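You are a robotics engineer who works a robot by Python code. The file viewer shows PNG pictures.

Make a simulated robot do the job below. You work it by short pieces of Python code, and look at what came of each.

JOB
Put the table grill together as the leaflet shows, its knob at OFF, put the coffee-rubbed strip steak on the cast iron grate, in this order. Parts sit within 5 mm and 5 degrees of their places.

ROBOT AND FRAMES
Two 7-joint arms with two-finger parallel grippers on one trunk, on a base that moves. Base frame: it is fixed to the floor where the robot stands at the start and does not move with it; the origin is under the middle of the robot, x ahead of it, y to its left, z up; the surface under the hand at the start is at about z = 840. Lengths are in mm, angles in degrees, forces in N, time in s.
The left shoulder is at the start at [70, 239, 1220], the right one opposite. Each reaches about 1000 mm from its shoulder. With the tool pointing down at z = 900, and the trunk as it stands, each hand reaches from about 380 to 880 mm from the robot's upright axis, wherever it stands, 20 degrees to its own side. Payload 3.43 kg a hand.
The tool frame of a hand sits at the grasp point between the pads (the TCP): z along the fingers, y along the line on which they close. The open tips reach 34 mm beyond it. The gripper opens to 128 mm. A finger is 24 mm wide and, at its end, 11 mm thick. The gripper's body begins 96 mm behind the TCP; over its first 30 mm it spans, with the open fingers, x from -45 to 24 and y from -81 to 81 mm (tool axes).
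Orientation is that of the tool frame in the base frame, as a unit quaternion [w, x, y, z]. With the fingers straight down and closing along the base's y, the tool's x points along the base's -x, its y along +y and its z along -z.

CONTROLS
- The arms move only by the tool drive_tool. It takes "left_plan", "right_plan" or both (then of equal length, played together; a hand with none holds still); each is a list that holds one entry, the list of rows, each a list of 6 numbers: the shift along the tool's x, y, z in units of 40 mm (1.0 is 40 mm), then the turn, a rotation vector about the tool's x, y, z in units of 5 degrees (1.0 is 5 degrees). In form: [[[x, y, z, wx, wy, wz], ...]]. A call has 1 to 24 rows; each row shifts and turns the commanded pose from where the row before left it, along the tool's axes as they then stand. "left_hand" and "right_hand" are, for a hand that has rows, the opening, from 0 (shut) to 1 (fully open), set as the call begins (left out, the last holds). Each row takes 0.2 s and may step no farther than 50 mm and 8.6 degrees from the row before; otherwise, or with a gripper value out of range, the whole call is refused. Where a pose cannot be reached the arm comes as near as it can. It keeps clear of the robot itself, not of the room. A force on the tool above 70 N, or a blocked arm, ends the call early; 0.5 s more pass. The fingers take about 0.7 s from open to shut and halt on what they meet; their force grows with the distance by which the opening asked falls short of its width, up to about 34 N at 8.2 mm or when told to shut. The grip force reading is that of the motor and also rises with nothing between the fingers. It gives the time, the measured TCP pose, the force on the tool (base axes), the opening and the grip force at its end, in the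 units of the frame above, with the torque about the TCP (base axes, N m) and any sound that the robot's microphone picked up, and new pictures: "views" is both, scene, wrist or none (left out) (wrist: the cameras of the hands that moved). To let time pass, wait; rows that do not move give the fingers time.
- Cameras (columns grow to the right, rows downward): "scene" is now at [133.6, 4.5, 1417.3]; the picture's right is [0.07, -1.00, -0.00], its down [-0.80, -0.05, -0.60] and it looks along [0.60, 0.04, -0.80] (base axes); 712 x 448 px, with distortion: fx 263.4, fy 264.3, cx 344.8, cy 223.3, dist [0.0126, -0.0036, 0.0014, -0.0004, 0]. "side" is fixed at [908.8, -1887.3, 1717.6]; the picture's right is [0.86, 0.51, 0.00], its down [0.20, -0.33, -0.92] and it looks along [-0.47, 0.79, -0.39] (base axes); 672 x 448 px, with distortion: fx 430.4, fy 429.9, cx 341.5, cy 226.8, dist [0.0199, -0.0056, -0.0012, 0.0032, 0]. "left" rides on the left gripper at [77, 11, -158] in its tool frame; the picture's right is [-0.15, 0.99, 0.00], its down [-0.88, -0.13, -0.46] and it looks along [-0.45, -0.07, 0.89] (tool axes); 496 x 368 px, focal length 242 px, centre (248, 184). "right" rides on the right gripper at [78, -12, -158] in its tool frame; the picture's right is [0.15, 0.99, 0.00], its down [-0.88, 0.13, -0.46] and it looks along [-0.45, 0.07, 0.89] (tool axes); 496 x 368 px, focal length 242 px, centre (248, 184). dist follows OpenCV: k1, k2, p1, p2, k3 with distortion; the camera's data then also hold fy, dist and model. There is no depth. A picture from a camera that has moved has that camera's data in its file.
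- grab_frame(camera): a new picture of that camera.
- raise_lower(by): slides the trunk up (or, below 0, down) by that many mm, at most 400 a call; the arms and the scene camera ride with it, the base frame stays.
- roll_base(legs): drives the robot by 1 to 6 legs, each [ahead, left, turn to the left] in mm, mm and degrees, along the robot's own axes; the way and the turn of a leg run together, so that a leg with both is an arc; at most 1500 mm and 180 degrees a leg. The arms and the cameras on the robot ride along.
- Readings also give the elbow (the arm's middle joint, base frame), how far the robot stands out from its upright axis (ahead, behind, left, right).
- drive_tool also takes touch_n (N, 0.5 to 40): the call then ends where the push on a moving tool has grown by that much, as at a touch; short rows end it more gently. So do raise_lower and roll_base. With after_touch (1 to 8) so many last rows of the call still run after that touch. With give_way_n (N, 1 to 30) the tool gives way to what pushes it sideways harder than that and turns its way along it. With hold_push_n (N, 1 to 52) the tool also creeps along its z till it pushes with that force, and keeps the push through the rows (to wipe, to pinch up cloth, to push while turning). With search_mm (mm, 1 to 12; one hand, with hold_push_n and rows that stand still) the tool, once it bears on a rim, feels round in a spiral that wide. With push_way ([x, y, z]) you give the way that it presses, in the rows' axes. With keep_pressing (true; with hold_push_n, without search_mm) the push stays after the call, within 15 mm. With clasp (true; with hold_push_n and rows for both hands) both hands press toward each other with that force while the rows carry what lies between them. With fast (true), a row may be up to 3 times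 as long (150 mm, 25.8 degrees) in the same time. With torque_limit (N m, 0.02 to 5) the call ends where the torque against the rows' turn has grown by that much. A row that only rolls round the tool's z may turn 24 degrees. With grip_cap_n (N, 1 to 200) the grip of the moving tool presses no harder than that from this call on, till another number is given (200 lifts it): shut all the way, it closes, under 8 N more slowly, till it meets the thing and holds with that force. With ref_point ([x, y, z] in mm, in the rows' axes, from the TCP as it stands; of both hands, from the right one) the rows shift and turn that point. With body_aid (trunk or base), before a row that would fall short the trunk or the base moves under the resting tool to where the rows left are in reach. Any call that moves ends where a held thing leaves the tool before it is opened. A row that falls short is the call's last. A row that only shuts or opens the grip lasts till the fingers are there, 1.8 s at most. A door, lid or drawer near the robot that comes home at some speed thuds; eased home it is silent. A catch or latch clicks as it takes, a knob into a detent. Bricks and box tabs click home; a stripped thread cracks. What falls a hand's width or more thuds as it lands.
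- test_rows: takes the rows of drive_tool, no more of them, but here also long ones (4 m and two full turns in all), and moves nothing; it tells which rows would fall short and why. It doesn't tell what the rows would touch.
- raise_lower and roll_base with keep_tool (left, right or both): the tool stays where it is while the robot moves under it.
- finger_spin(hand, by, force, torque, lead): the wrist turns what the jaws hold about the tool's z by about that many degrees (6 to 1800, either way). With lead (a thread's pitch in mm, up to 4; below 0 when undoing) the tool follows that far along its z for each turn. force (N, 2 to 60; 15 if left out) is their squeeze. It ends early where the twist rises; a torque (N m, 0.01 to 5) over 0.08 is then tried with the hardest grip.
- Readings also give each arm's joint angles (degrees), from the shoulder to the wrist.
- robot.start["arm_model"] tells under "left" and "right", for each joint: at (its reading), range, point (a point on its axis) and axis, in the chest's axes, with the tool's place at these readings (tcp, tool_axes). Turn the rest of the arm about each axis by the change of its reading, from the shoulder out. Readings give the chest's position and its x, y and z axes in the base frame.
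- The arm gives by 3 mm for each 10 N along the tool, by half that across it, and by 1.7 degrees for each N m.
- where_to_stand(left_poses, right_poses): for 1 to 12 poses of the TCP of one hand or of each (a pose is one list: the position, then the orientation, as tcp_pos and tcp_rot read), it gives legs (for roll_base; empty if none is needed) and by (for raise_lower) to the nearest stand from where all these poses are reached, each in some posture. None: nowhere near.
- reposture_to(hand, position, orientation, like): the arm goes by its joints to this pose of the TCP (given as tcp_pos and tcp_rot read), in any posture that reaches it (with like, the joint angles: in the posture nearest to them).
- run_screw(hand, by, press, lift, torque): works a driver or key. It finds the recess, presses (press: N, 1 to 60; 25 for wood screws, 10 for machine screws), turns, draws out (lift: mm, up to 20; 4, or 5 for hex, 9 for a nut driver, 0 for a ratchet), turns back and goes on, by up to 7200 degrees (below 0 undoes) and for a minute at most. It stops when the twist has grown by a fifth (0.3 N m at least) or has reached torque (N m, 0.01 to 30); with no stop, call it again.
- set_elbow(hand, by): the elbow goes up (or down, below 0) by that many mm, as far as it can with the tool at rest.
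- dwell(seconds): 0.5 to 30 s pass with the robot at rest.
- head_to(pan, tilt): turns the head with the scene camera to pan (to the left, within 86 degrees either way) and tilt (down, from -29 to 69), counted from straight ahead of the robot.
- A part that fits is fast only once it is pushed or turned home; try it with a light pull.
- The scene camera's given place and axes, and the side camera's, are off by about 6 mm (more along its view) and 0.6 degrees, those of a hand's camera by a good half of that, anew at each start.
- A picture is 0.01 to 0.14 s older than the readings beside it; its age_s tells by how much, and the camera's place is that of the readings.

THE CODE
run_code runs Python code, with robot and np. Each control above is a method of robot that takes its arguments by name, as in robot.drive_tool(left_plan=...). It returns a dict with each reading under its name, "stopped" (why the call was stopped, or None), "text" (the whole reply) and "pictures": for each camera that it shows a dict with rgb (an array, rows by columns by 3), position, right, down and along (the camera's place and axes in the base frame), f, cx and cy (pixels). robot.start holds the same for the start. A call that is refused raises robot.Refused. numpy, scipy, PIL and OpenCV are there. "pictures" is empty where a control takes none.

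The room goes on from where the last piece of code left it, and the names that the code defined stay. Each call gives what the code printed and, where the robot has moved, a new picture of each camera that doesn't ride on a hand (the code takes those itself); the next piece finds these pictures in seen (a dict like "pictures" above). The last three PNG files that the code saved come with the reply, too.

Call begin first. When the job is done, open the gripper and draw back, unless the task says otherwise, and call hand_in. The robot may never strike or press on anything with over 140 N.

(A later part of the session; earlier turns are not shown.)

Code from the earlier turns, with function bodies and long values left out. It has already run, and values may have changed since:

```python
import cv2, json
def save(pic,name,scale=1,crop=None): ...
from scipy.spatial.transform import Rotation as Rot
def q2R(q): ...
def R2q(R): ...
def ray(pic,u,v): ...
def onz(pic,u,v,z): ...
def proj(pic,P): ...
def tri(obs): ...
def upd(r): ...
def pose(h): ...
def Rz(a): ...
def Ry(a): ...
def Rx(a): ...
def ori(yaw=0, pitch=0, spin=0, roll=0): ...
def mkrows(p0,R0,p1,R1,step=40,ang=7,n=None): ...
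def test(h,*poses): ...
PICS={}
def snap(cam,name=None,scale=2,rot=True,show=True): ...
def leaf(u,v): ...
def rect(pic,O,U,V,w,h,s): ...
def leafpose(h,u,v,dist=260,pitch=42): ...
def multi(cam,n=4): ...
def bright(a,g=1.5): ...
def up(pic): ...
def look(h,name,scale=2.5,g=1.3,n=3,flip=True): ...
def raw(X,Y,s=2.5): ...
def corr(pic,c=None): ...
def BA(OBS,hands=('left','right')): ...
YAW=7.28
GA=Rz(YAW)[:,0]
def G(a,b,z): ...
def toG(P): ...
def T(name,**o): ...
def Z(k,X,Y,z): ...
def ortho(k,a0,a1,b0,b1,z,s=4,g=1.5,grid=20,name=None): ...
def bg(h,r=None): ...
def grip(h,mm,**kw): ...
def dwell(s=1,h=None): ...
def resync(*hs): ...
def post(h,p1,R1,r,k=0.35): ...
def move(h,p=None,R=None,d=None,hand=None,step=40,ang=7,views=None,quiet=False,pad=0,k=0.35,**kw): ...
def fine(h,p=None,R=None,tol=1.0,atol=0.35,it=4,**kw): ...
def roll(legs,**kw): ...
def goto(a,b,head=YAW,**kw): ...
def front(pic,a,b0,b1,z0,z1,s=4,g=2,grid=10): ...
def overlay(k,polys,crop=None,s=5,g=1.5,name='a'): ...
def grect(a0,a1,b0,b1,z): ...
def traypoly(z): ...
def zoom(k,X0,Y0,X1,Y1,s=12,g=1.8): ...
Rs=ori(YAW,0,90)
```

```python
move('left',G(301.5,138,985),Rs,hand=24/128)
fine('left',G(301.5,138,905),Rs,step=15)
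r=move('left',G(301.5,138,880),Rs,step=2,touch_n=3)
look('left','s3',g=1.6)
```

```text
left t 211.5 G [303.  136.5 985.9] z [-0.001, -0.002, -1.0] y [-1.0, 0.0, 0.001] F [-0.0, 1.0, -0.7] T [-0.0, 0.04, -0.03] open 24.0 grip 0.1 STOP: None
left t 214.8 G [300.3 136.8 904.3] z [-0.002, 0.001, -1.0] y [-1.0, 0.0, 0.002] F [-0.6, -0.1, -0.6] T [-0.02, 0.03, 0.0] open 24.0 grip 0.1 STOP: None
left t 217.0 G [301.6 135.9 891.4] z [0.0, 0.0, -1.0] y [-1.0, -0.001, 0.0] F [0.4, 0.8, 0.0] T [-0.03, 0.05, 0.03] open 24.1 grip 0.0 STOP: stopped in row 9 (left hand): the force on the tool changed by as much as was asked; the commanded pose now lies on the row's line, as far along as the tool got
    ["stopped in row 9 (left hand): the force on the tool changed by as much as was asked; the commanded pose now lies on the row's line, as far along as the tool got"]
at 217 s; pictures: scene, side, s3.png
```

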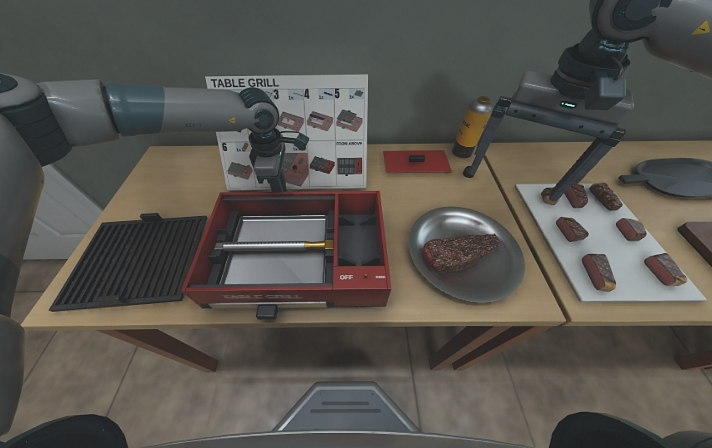

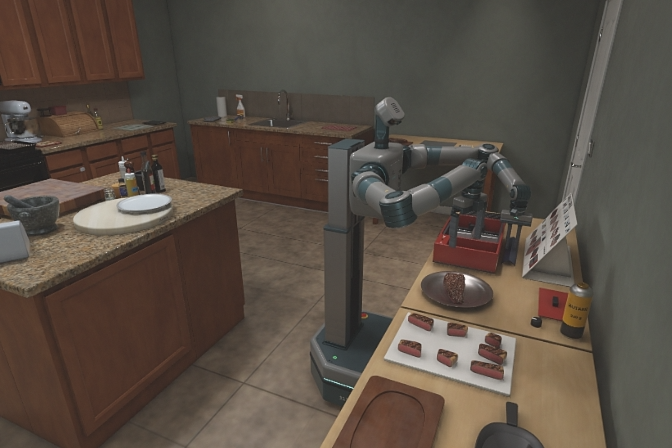

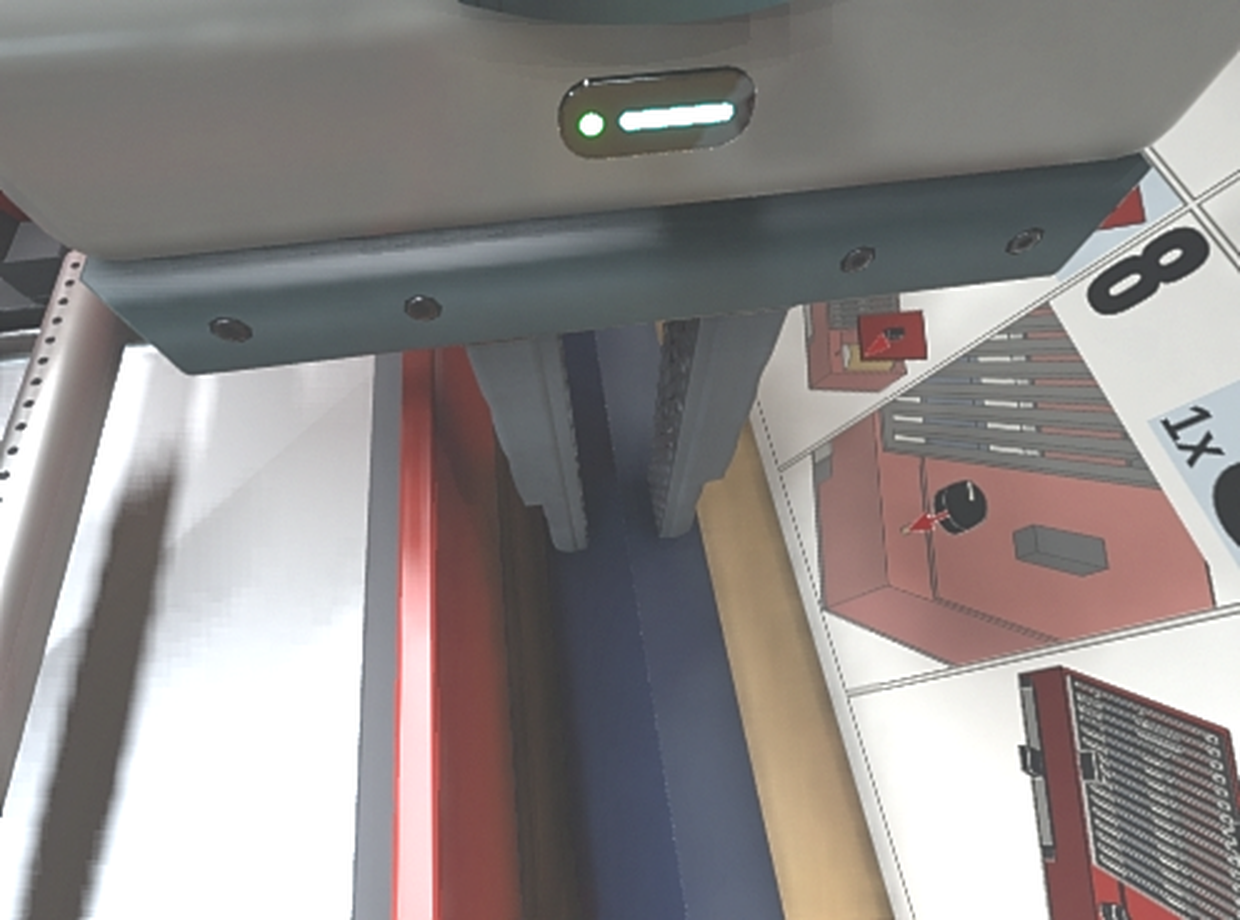

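```python
p0,R0=pose('left')
rows=[[0]*6]*3+mkrows(p0,R0,p0+GA*13,R0,step=1.5)+[[0]*6]*2
r=upd(robot.drive_tool(left_plan=[rows],hold_push_n=4)); resync('left'); bg('left',r)
move('left',d=[0,0,30],step=8)
move('left',G(314,138,990),Rs,hand=66/128)
look('left','s4',g=1.6)
move('left',G(314,240,990),Rs)
look('left','s5',g=1.6)
save(np.vstack([ortho(k,250,375,-30,310,845,4.5,g=1.8,grid=10) for k in('s4','s5')]),'a.png')
```

```text
left t 220.1 G [312.8 136.9 893.6] z [-0.001, -0.002, -1.0] y [-1.0, 0.0, 0.001] F [-1.7, -1.6, 4.5] T [-0.02, -0.12, -0.01] open 24.2 grip 1.1 STOP: None
left t 221.4 G [314.1 135.6 920.5] z [0.003, -0.003, -1.0] y [-1.0, 0.0, -0.003] F [-0.1, -0.0, -0.7] T [0.02, 0.01, 0.0] open 23.5 grip 0.1 STOP: None
left t 222.6 G [316.2 139.4 987.6] z [0.002, -0.004, -1.0] y [-1.0, 0.0, -0.002] F [-0.3, -0.8, -0.2] T [-0.03, 0.02, -0.02] open 65.8 grip 0.0 STOP: None
left t 223.8 G [313.8 240.3 987.1] z [-0.001, -0.004, -1.0] y [-1.0, 0.002, 0.001] F [0.2, -0.9, -1.0] T [-0.02, -0.0, 0.0] open 65.8 grip 0.0 STOP: None
at 224 s; pictures: scene, side, s4.png, s5.png, a.png
```

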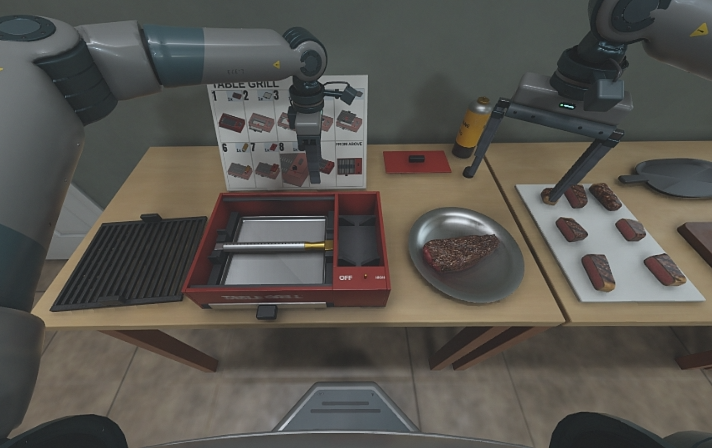

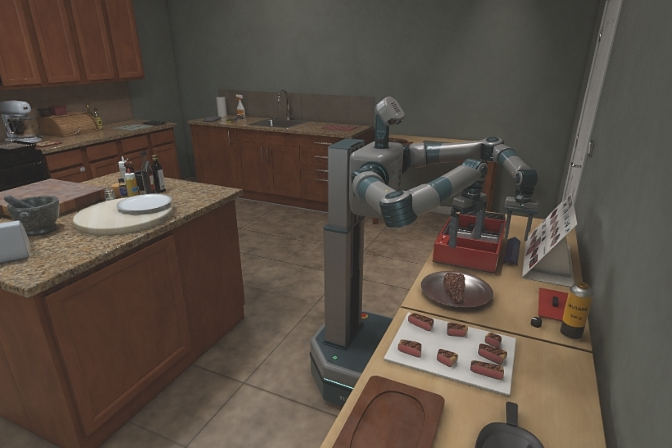

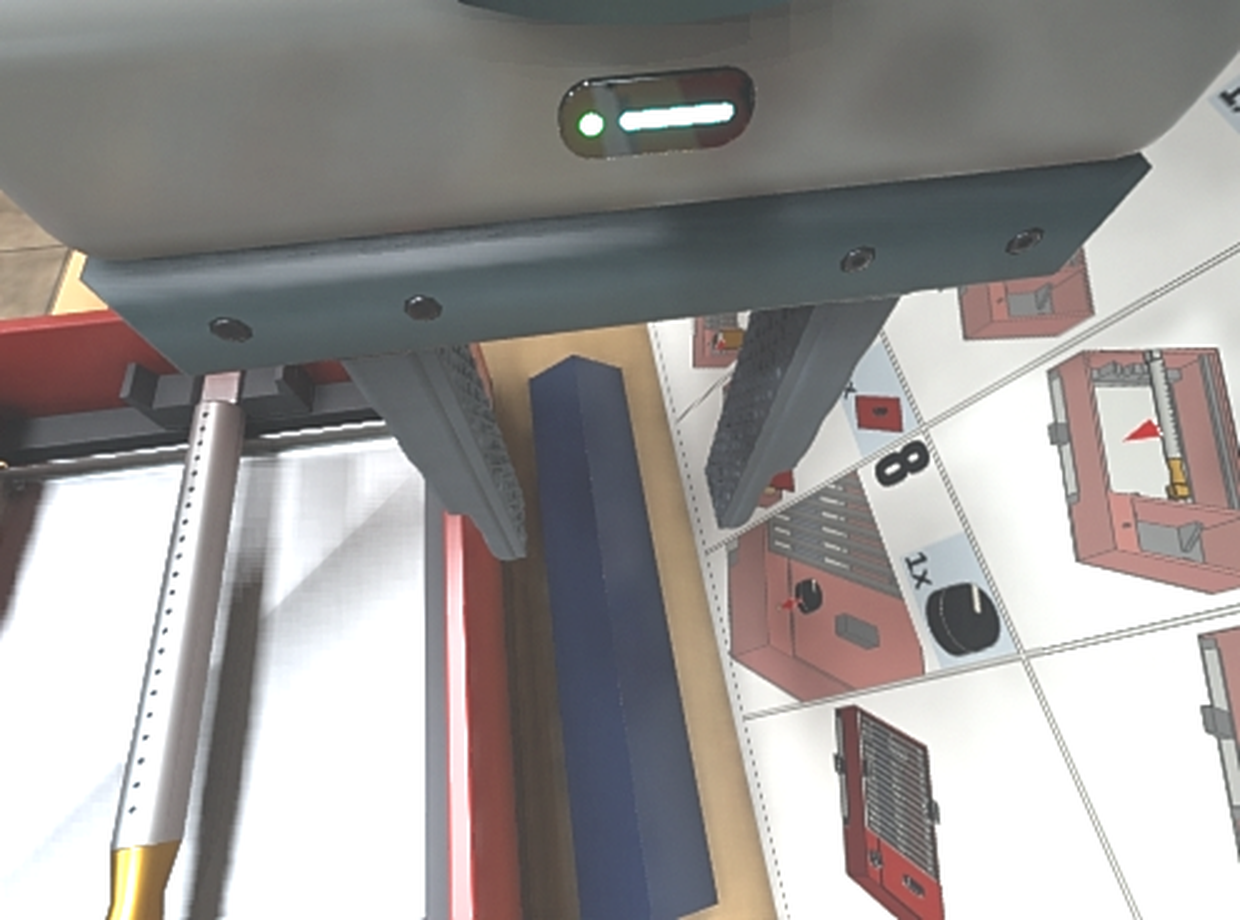

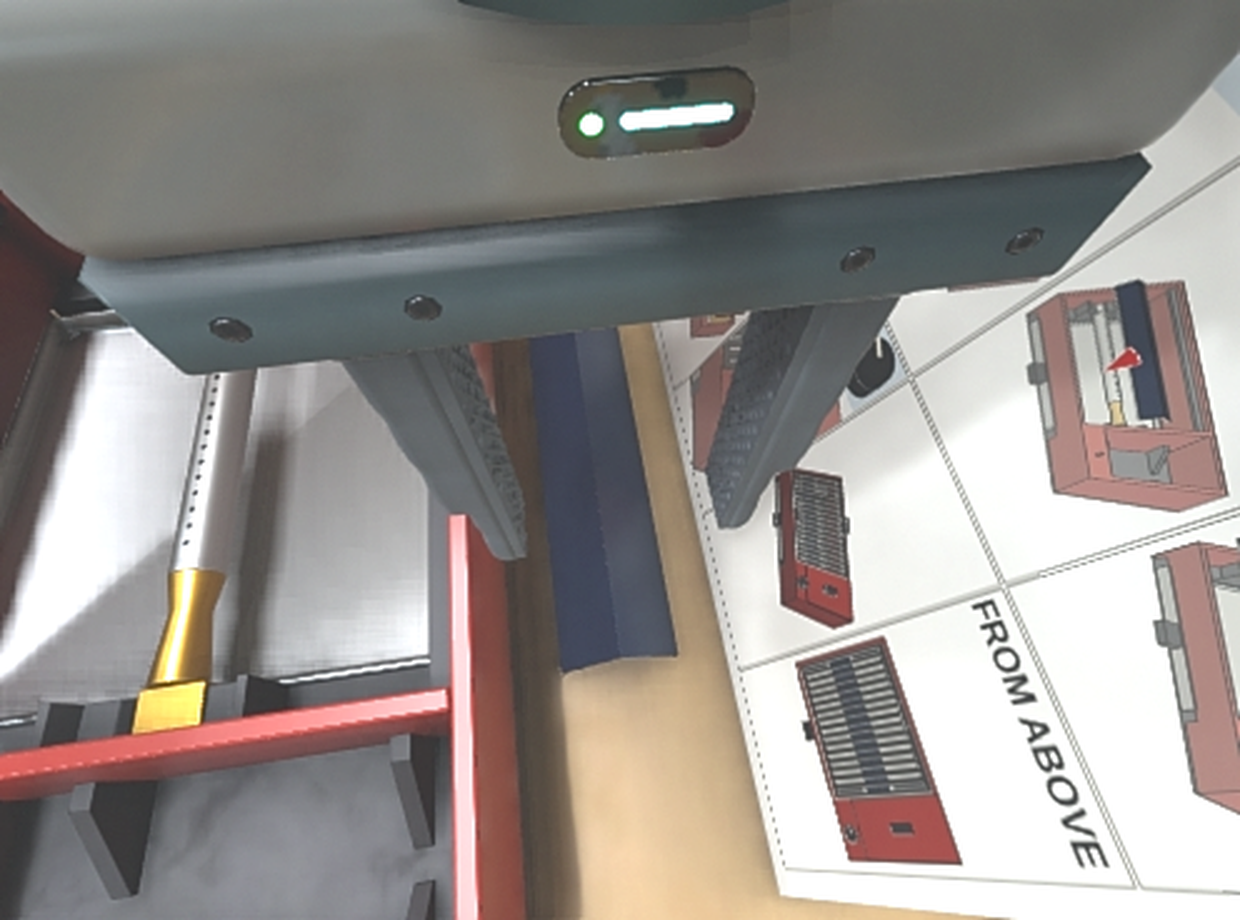

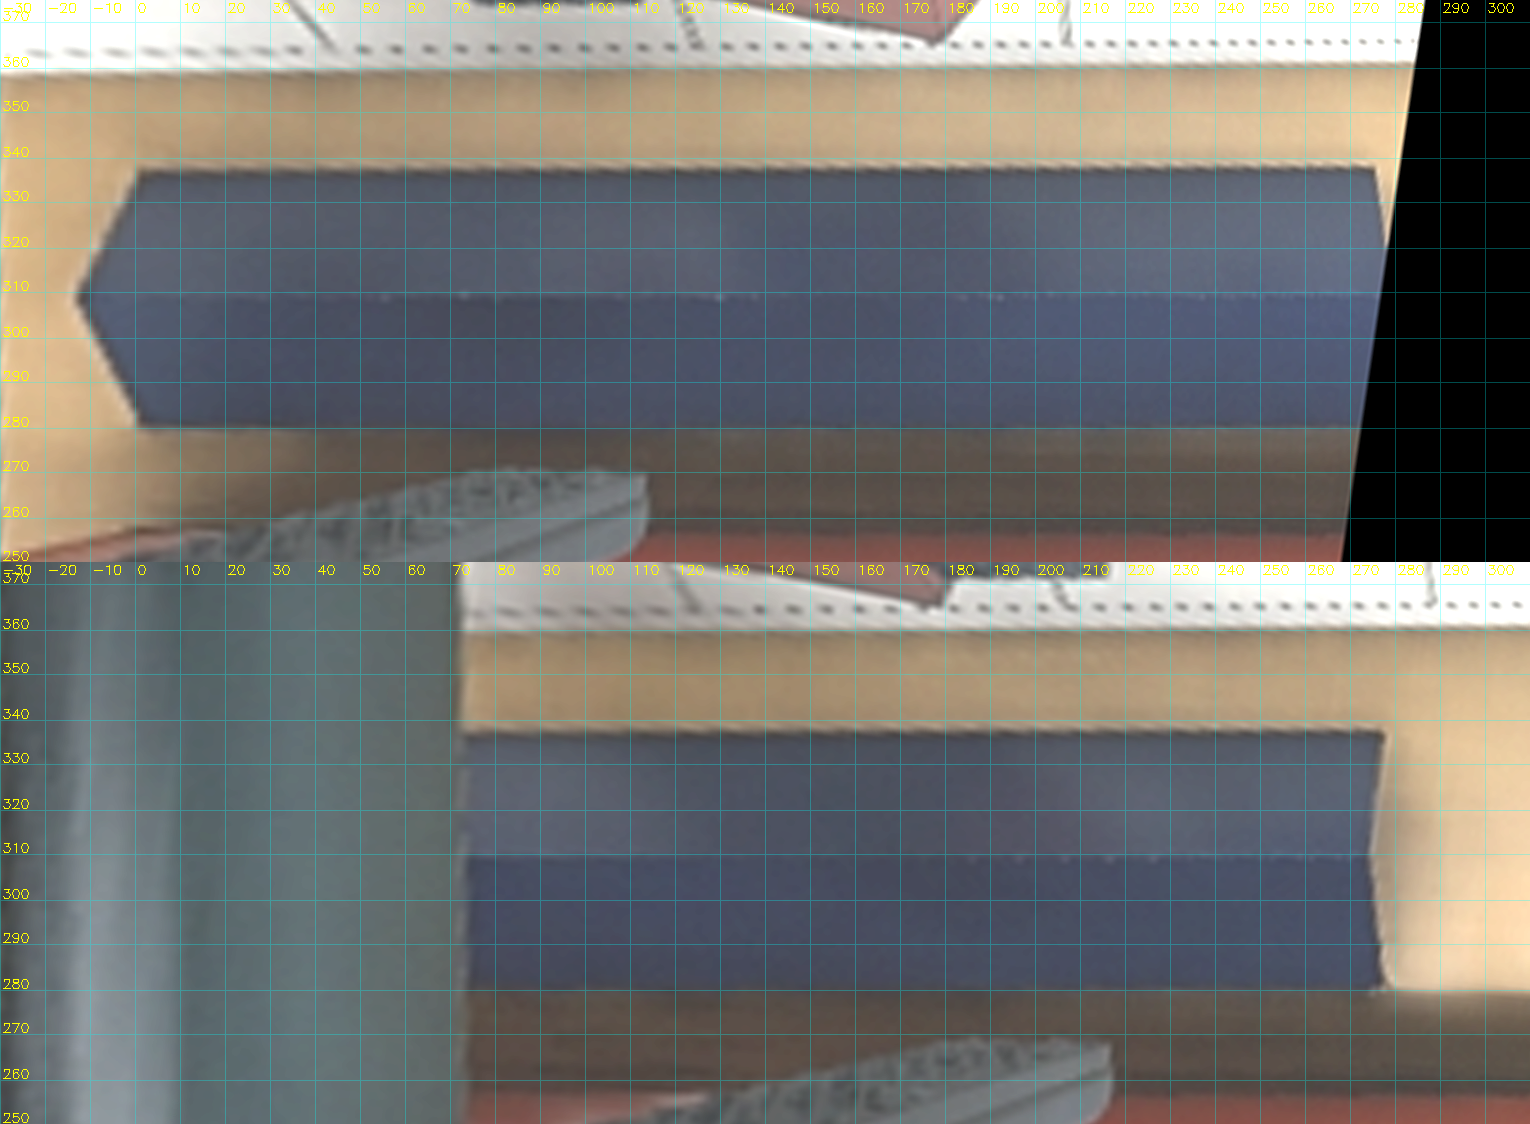

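```python
move('left',G(309,138,985),Rs,hand=24/128)
fine('left',G(309,138,903),Rs,step=15)
r=move('left',G(309,138,885),Rs,step=2,touch_n=3)
p0,R0=pose('left')
rows=[[0]*6]*3+mkrows(p0,R0,p0+GA*9,R0,step=1.5)+[[0]*6]*2
r=upd(robot.drive_tool(left_plan=[rows],hold_push_n=4)); resync('left'); bg('left',r)
move('left',d=[0,0,30],step=8)
move('left',G(314,145,990),Rs,hand=66/128)
look('left','s4',g=1.6)
ortho('s4',250,375,-30,310,845,4.5,g=1.8,grid=10,name='a');
```

```text
left t 225.0 G [307.8 138.8 986.8] z [-0.0, 0.006, -1.0] y [-1.0, 0.002, 0.0] F [0.8, -1.3, 0.9] T [-0.02, 0.02, 0.0] open 23.7 grip 0.0 STOP: None
left t 226.8 G [309.  137.1 902.8] z [-0.002, 0.001, -1.0] y [-1.0, 0.0, 0.002] F [-0.1, 0.4, -0.1] T [-0.02, -0.03, -0.01] open 23.7 grip 0.0 STOP: None
left t 228.9 G [310.2 138.2 891.1] z [-0.002, 0.001, -1.0] y [-1.0, 0.0, 0.002] F [0.0, -0.2, 0.4] T [0.02, -0.01, 0.01] open 23.8 grip 0.3 STOP: stopped in row 8 (left hand): the force on the tool changed by as much as was asked; the commanded pose now lies on the row's line, as far along as the tool got
    ["stopped in row 8 (left hand): the force on the tool changed by as much as was asked; the commanded pose now lies on the row's line, as far along as the tool got"]
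left t 231.6 G [316.9 138.6 893.5] z [0.0, 0.0, -1.0] y [-1.0, 0.0, 0.0] F [-2.7, 0.9, 4.8] T [0.02, -0.15, -0.01] open 24.2 grip 0.9 STOP: None
left t 232.9 G [318.5 138.7 921.6] z [0.006, 0.0, -1.0] y [-1.0, -0.001, -0.006] F [-0.1, 0.6, -0.2] T [0.0, -0.02, -0.04] open 24.2 grip 0.0 STOP: None
left t 234.1 G [316.1 145.3 989.4] z [0.003, 0.0, -1.0] y [-1.0, -0.001, -0.003] F [-0.4, -1.4, 0.5] T [0.01, -0.02, -0.01] open 66.4 grip 0.1 STOP: None
at 234 s; pictures: scene, side, s4.png, a.png
```

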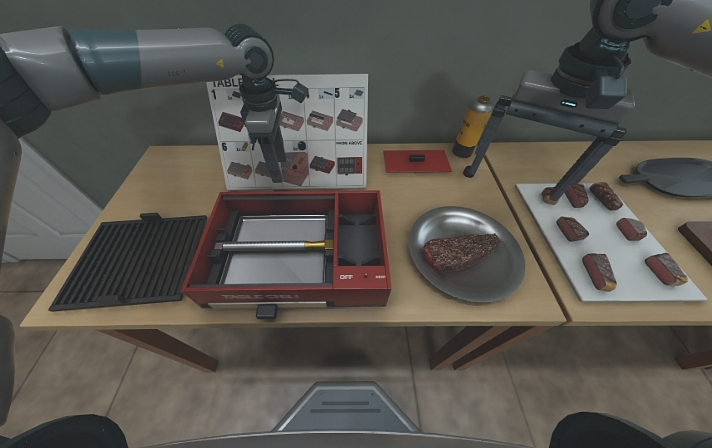

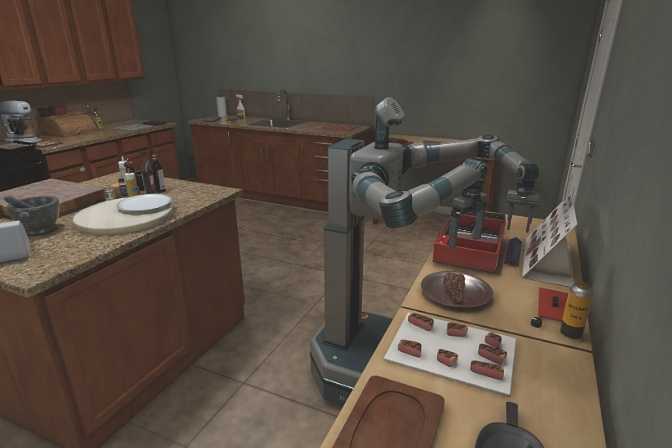

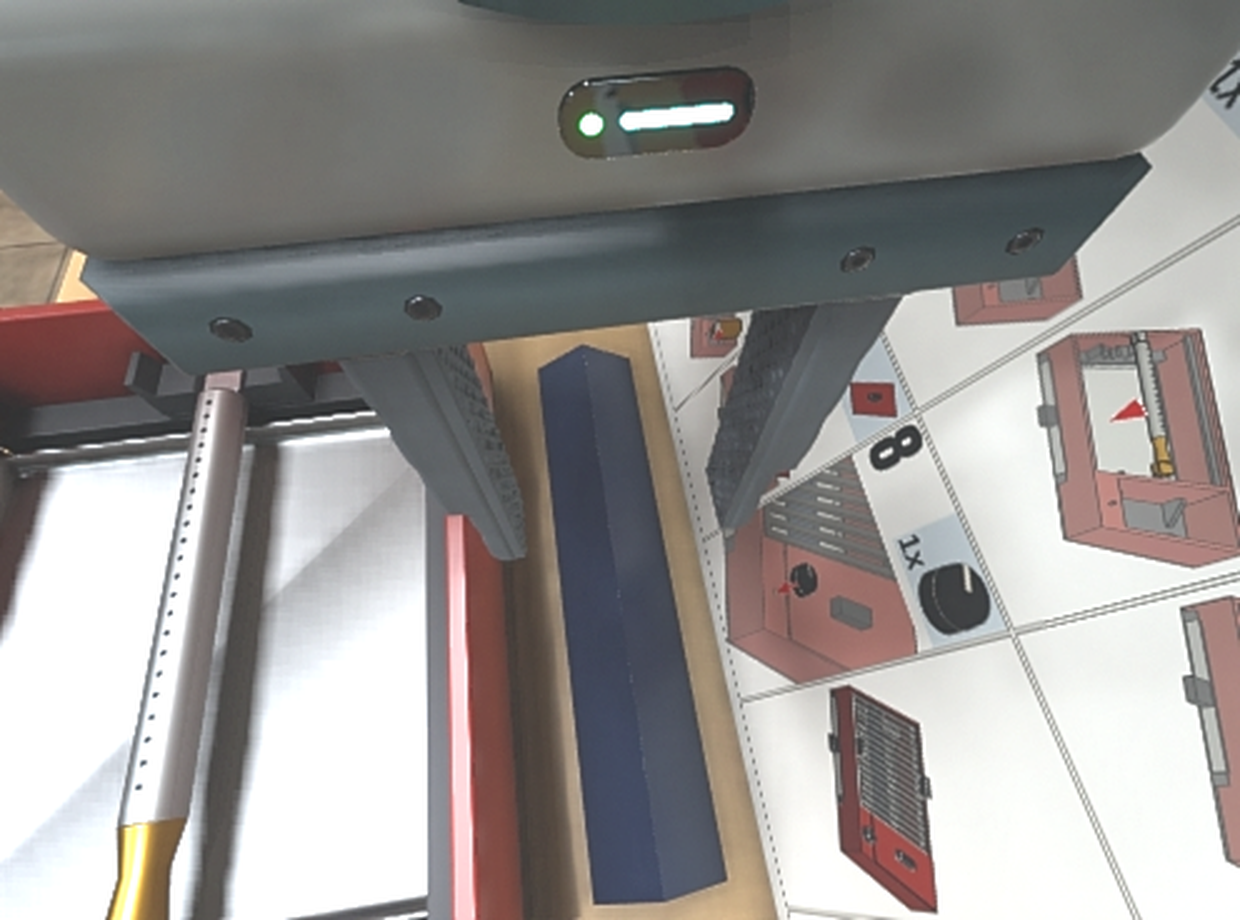

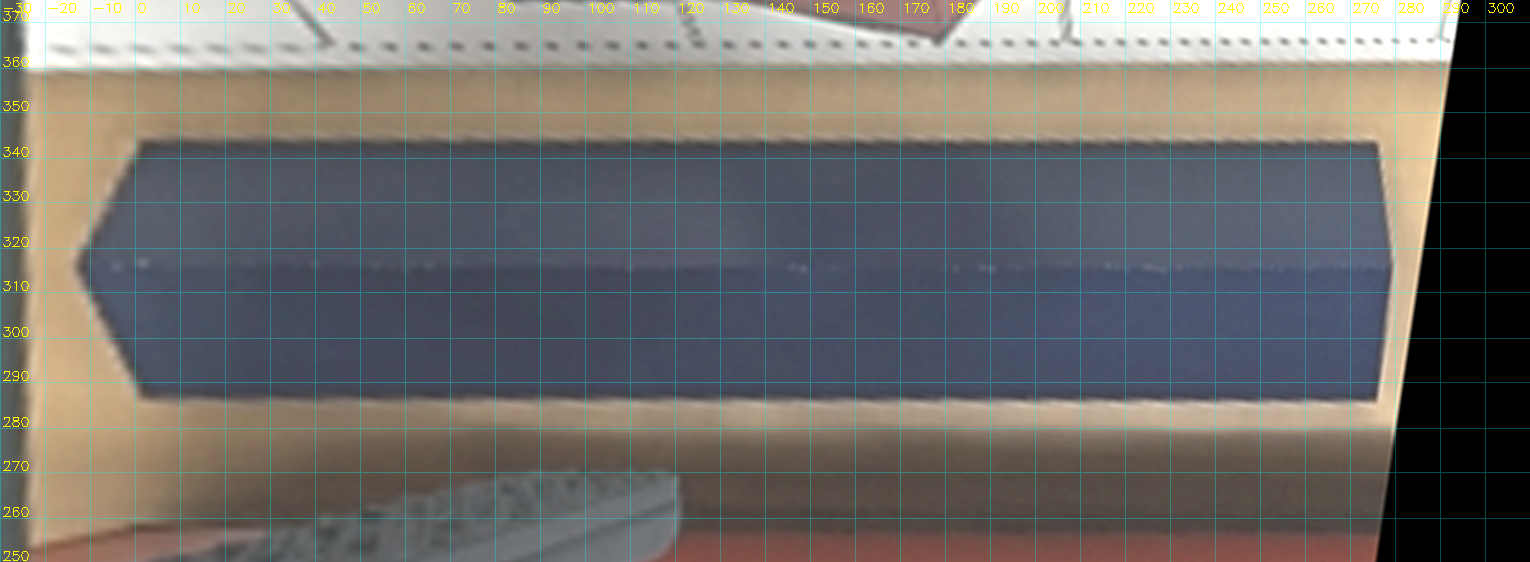

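```python
move('left',G(314.8,138.6,960),Rs,hand=63.5/128,step=15)
r=move('left',G(314.8,138.6,900),Rs,step=5,touch_n=3)
if not r['stopped']:
    fine('left',G(314.8,138.6,890),Rs,step=4,tol=0.8,atol=.25)
    r=move('left',G(314.8,138.6,868),Rs,step=1.5,touch_n=3)
look('left','s6',g=1.6)
```

```text
left t 235.2 G [314.4 138.6 960.2] z [0.0, -0.003, -1.0] y [-1.0, -0.001, -0.0] F [-0.3, 0.4, -0.8] T [-0.0, 0.01, -0.01] open 63.6 grip 0.1 STOP: None
left t 238.4 G [316.8 137.7 899.9] z [0.0, -0.003, -1.0] y [-1.0, -0.001, -0.0] F [-0.4, 0.8, 0.7] T [0.03, -0.02, -0.02] open 63.6 grip 0.1 STOP: None
left t 241.1 G [313.6 138.8 891.7] z [-0.0, 0.006, -1.0] y [-1.0, -0.001, 0.0] F [-0.5, -0.6, -0.4] T [0.01, 0.0, 0.01] open 63.6 grip 0.1 STOP: None
left t 244.6 G [314.2 137.1 873.6] z [-0.001, 0.008, -1.0] y [-1.0, -0.001, 0.001] F [-0.7, -0.2, -0.4] T [0.01, -0.03, -0.01] open 63.6 grip 0.0 STOP: stopped in row 15 (left hand): the force on the tool changed by as much as was asked; the commanded pose now lies on the row's line, as far along as the tool got
    ["stopped in row 15 (left hand): the force on the tool changed by as much as was asked; the commanded pose now lies on the row's line, as far along as the tool got"]
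at 245 s; pictures: scene, side, s6.png
```

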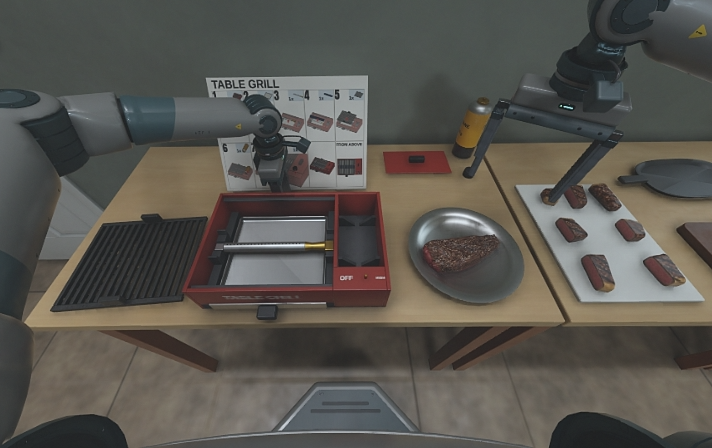

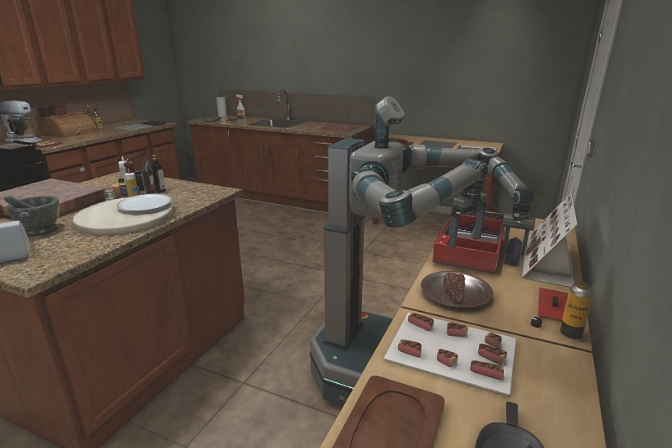

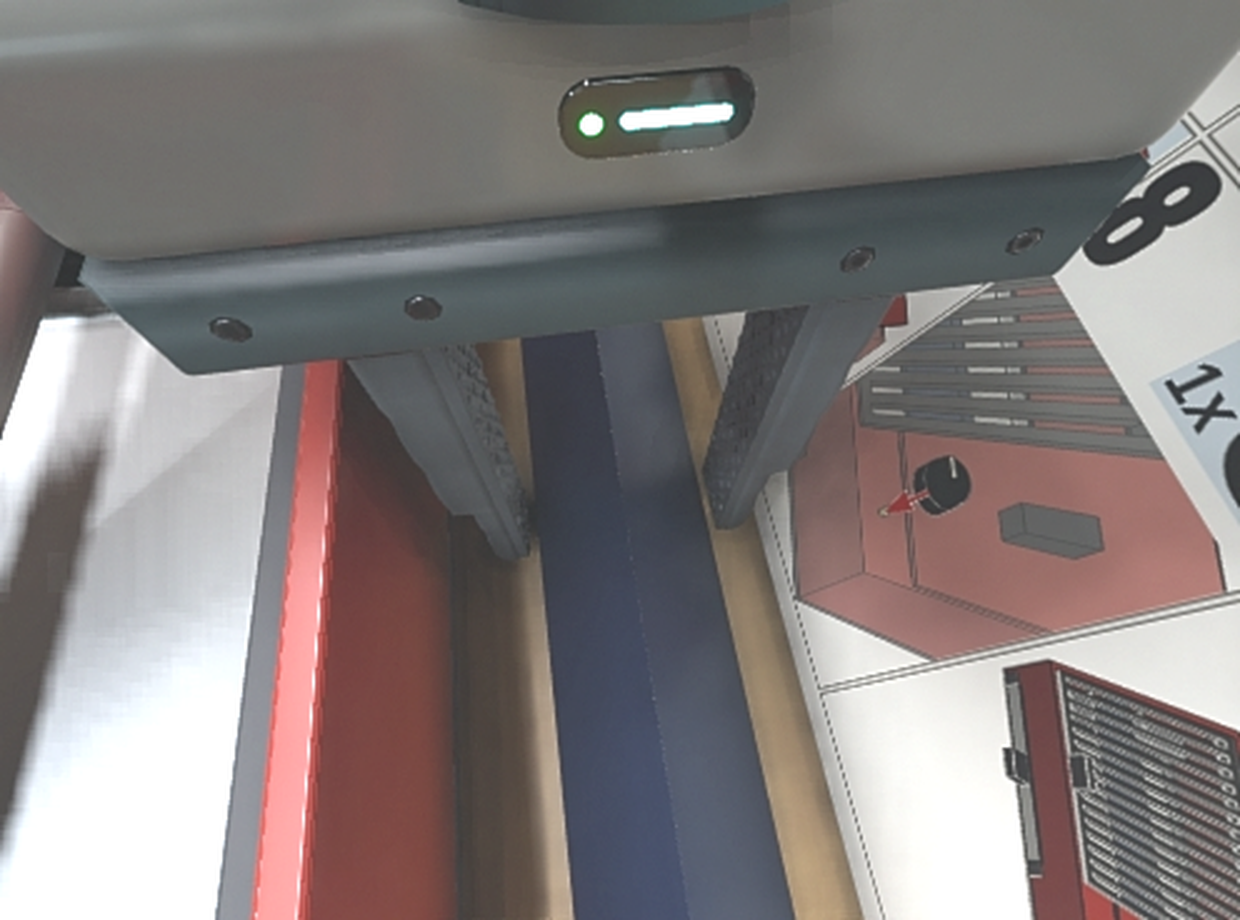

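```python
grip('left',0,grip_cap_n=18)
dwell(1,'left')
gp=pose('left')
look('left','s6',g=1.6)
move('left',d=[0,0,12],step=3)
dwell(1,'left')
look('left','s7',g=1.6)
```

```text
left t 245.3 G [314.2 136.8 873.6] z [-0.002, 0.007, -1.0] y [-1.0, -0.001, 0.002] F [-0.5, 0.2, 0.3] T [-0.07, 0.01, -0.01] open 57.8 grip 16.8 STOP: None
left t 246.3 G [314.2 137.2 873.6] z [-0.002, 0.007, -1.0] y [-1.0, -0.001, 0.002] F [-0.7, -0.3, -0.4] T [-0.01, 0.07, 0.03] open 57.8 grip 17.5 STOP: None
left t 247.6 G [315.4 138.7 884.8] z [-0.003, 0.005, -1.0] y [-1.0, 0.002, 0.003] F [0.7, -0.2, -1.4] T [0.01, -0.05, -0.02] open 57.8 grip 17.2 STOP: None
left t 248.6 G [315.4 138.6 884.9] z [-0.003, 0.005, -1.0] y [-1.0, 0.002, 0.003] F [0.8, -0.2, -1.5] T [-0.01, -0.02, 0.02] open 57.8 grip 17.3 STOP: None
at 249 s; pictures: scene, side, s6.png, s7.png
```

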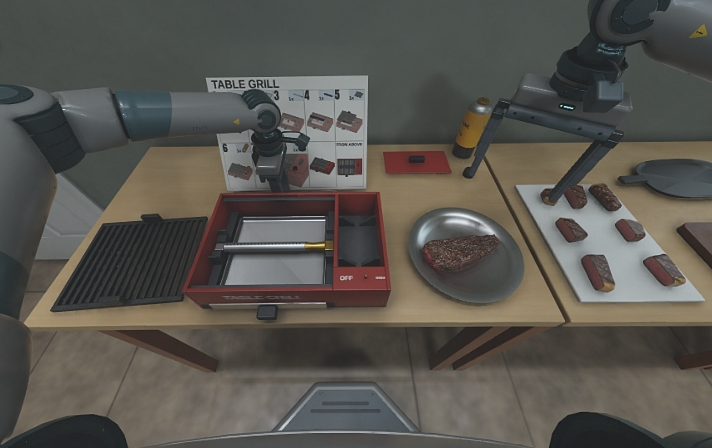

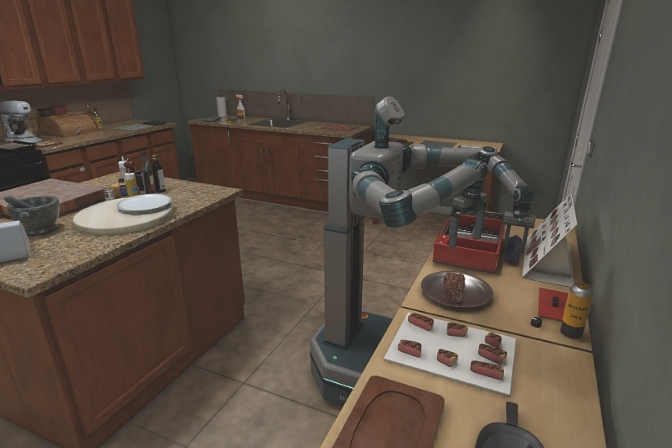

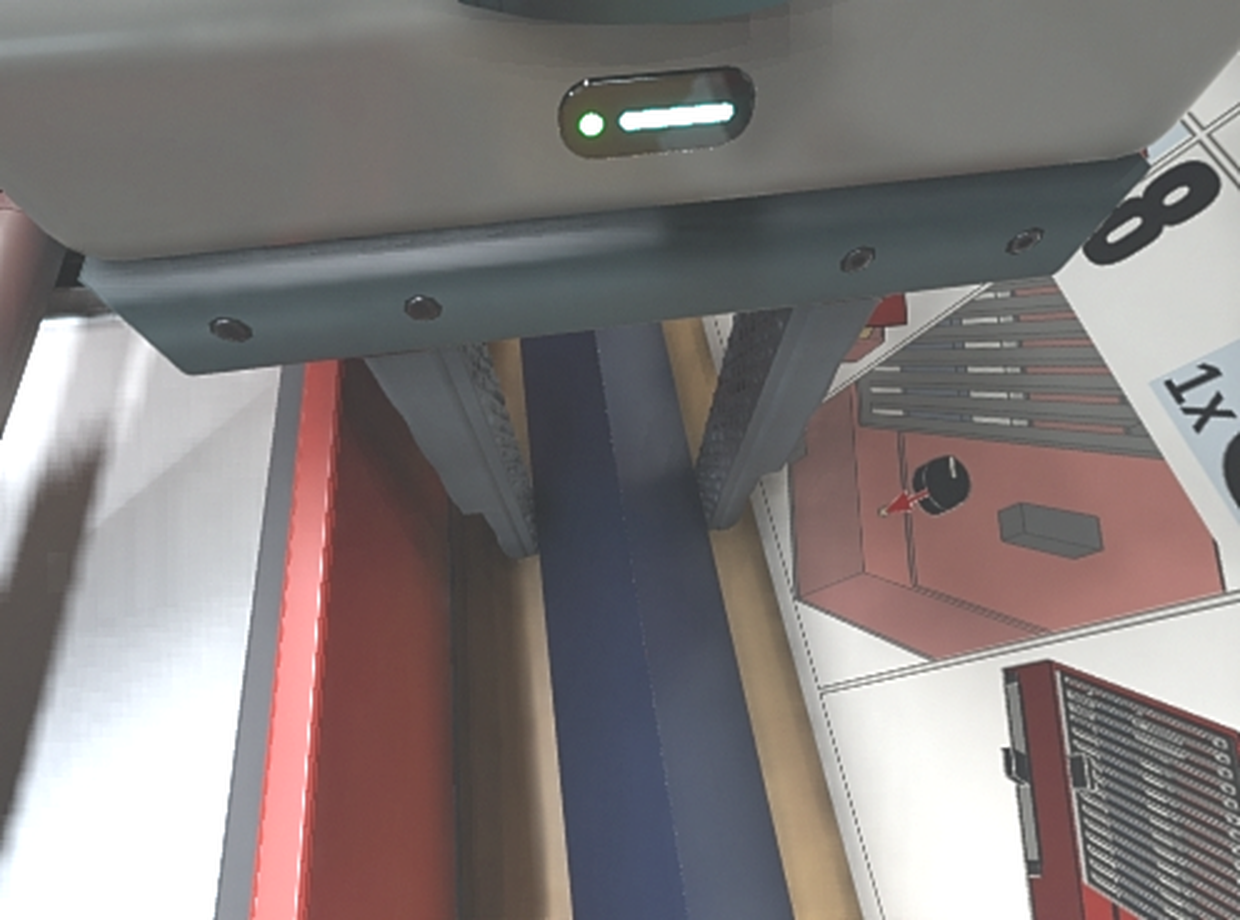

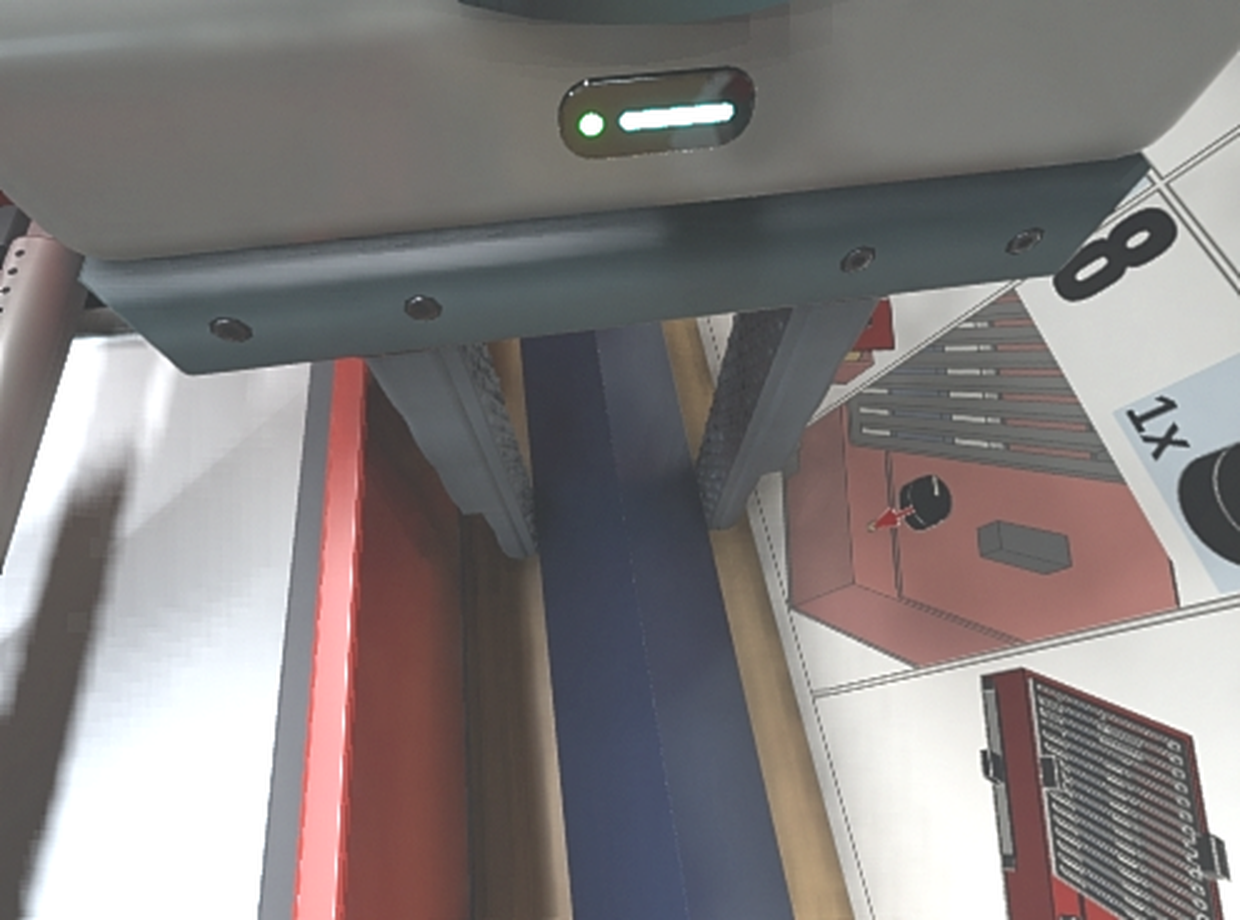

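```python
Rs2=gp[1].copy(); Rs2=ori(YAW,0,90)@Rot.from_rotvec(Rot.from_matrix(ori(YAW,0,90).T@Rs2).as_rotvec()*0.6).as_matrix()
move('left',G(315.5,138.6,995),Rs2,step=10)
move('left',G(129,146,995),Rs2,step=20)
fine('left',G(129,146,978),Rs2,step=8)
move('right',G(60,400,1060),ori(YAW+20,15))
look('right','s8',g=1.6)
look('left','s9',g=1.6)
```

```text
left t 251.2 G [314.2 140.1 994.4] z [-0.004, -0.002, -1.0] y [-1.0, 0.0, 0.004] F [-0.3, 0.5, -1.4] T [0.03, 0.01, -0.03] open 57.8 grip 16.9 STOP: None
left t 253.7 G [131.6 146.  994.9] z [-0.001, -0.002, -1.0] y [-1.0, 0.0, 0.001] F [0.6, 0.8, -1.6] T [0.0, 0.0, 0.02] open 57.8 grip 17.7 STOP: None
left t 255.9 G [129.1 147.1 980.4] z [0.002, 0.006, -1.0] y [-1.0, 0.002, -0.002] F [0.2, -0.6, -1.7] T [-0.01, -0.01, 0.0] open 57.8 grip 17.0 STOP: None
right t 258.3 G [  60.7  401.1 1058.8] z [0.242, -0.083, -0.967] y [-0.344, -0.939, -0.005] F [-0.1, 0.2, 0.1] T [0.02, 0.0, -0.01] open 127.5 grip 0.1 STOP: None
at 258 s; pictures: scene, side, s8.png, s9.png
```

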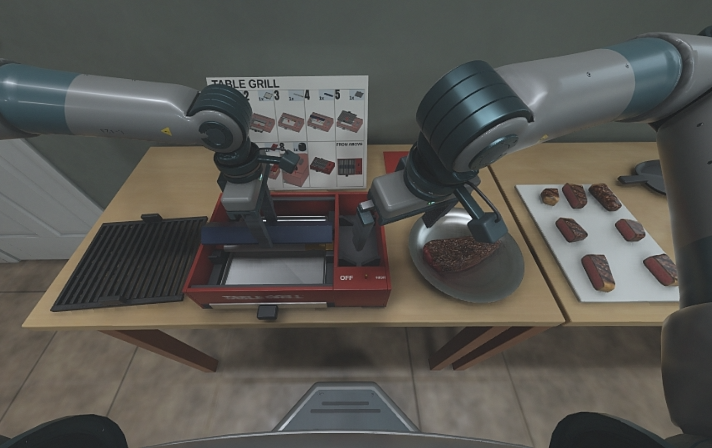

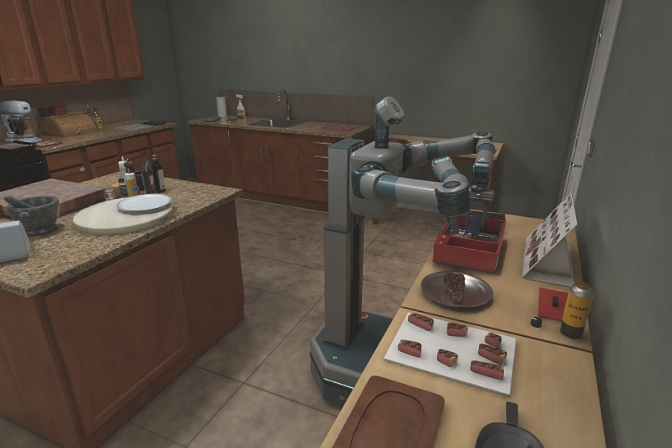

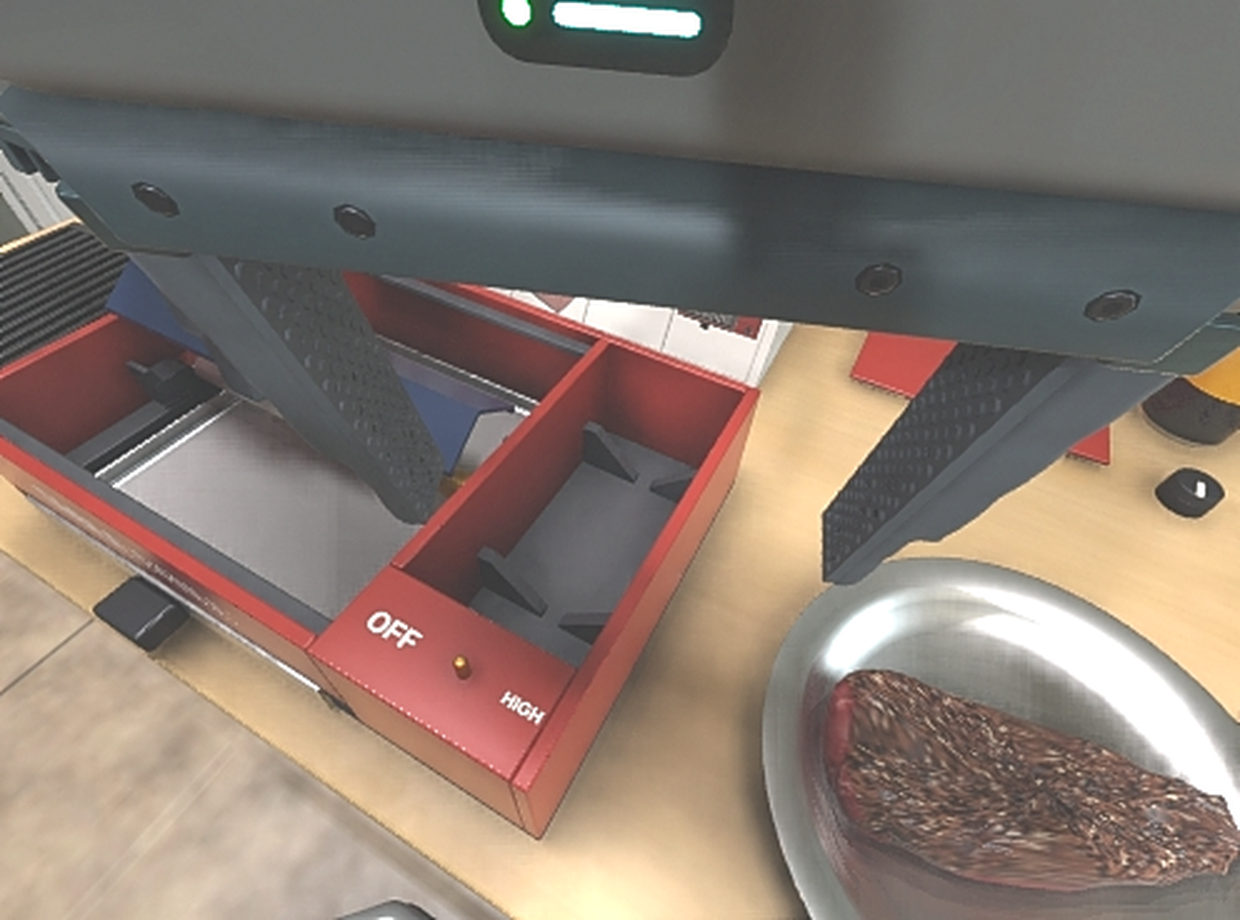

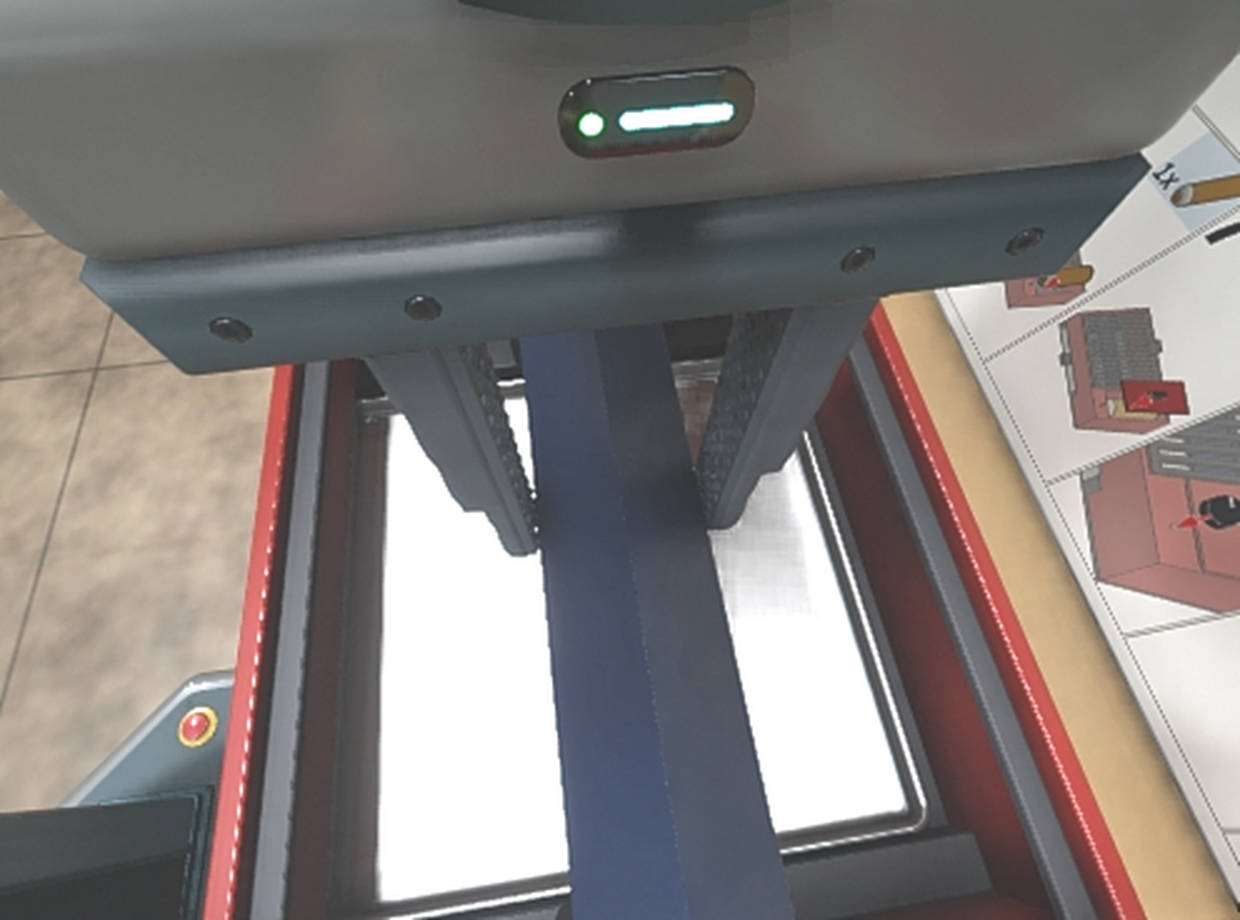

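```python
def tentpolys():
    p,R=pose('left'); out=[]
    for x in(139.2,-136.2):
        out.append(([p+R@np.array([x,y,z]) for y,z in((28.7,33.6),(28.7,29),(0,11),(-28.7,29),(-28.7,33.6))],(255,0,255)))
    return out
overlay('s8',[(grect(7,251,7,288,937),(0,255,0)),(grect(0,258,0,400,937),(0,255,0))]+tentpolys(),crop=(60,240,660,600),s=6.5,g=2,name='a');
```

```text
at 258 s; pictures: a.png
```

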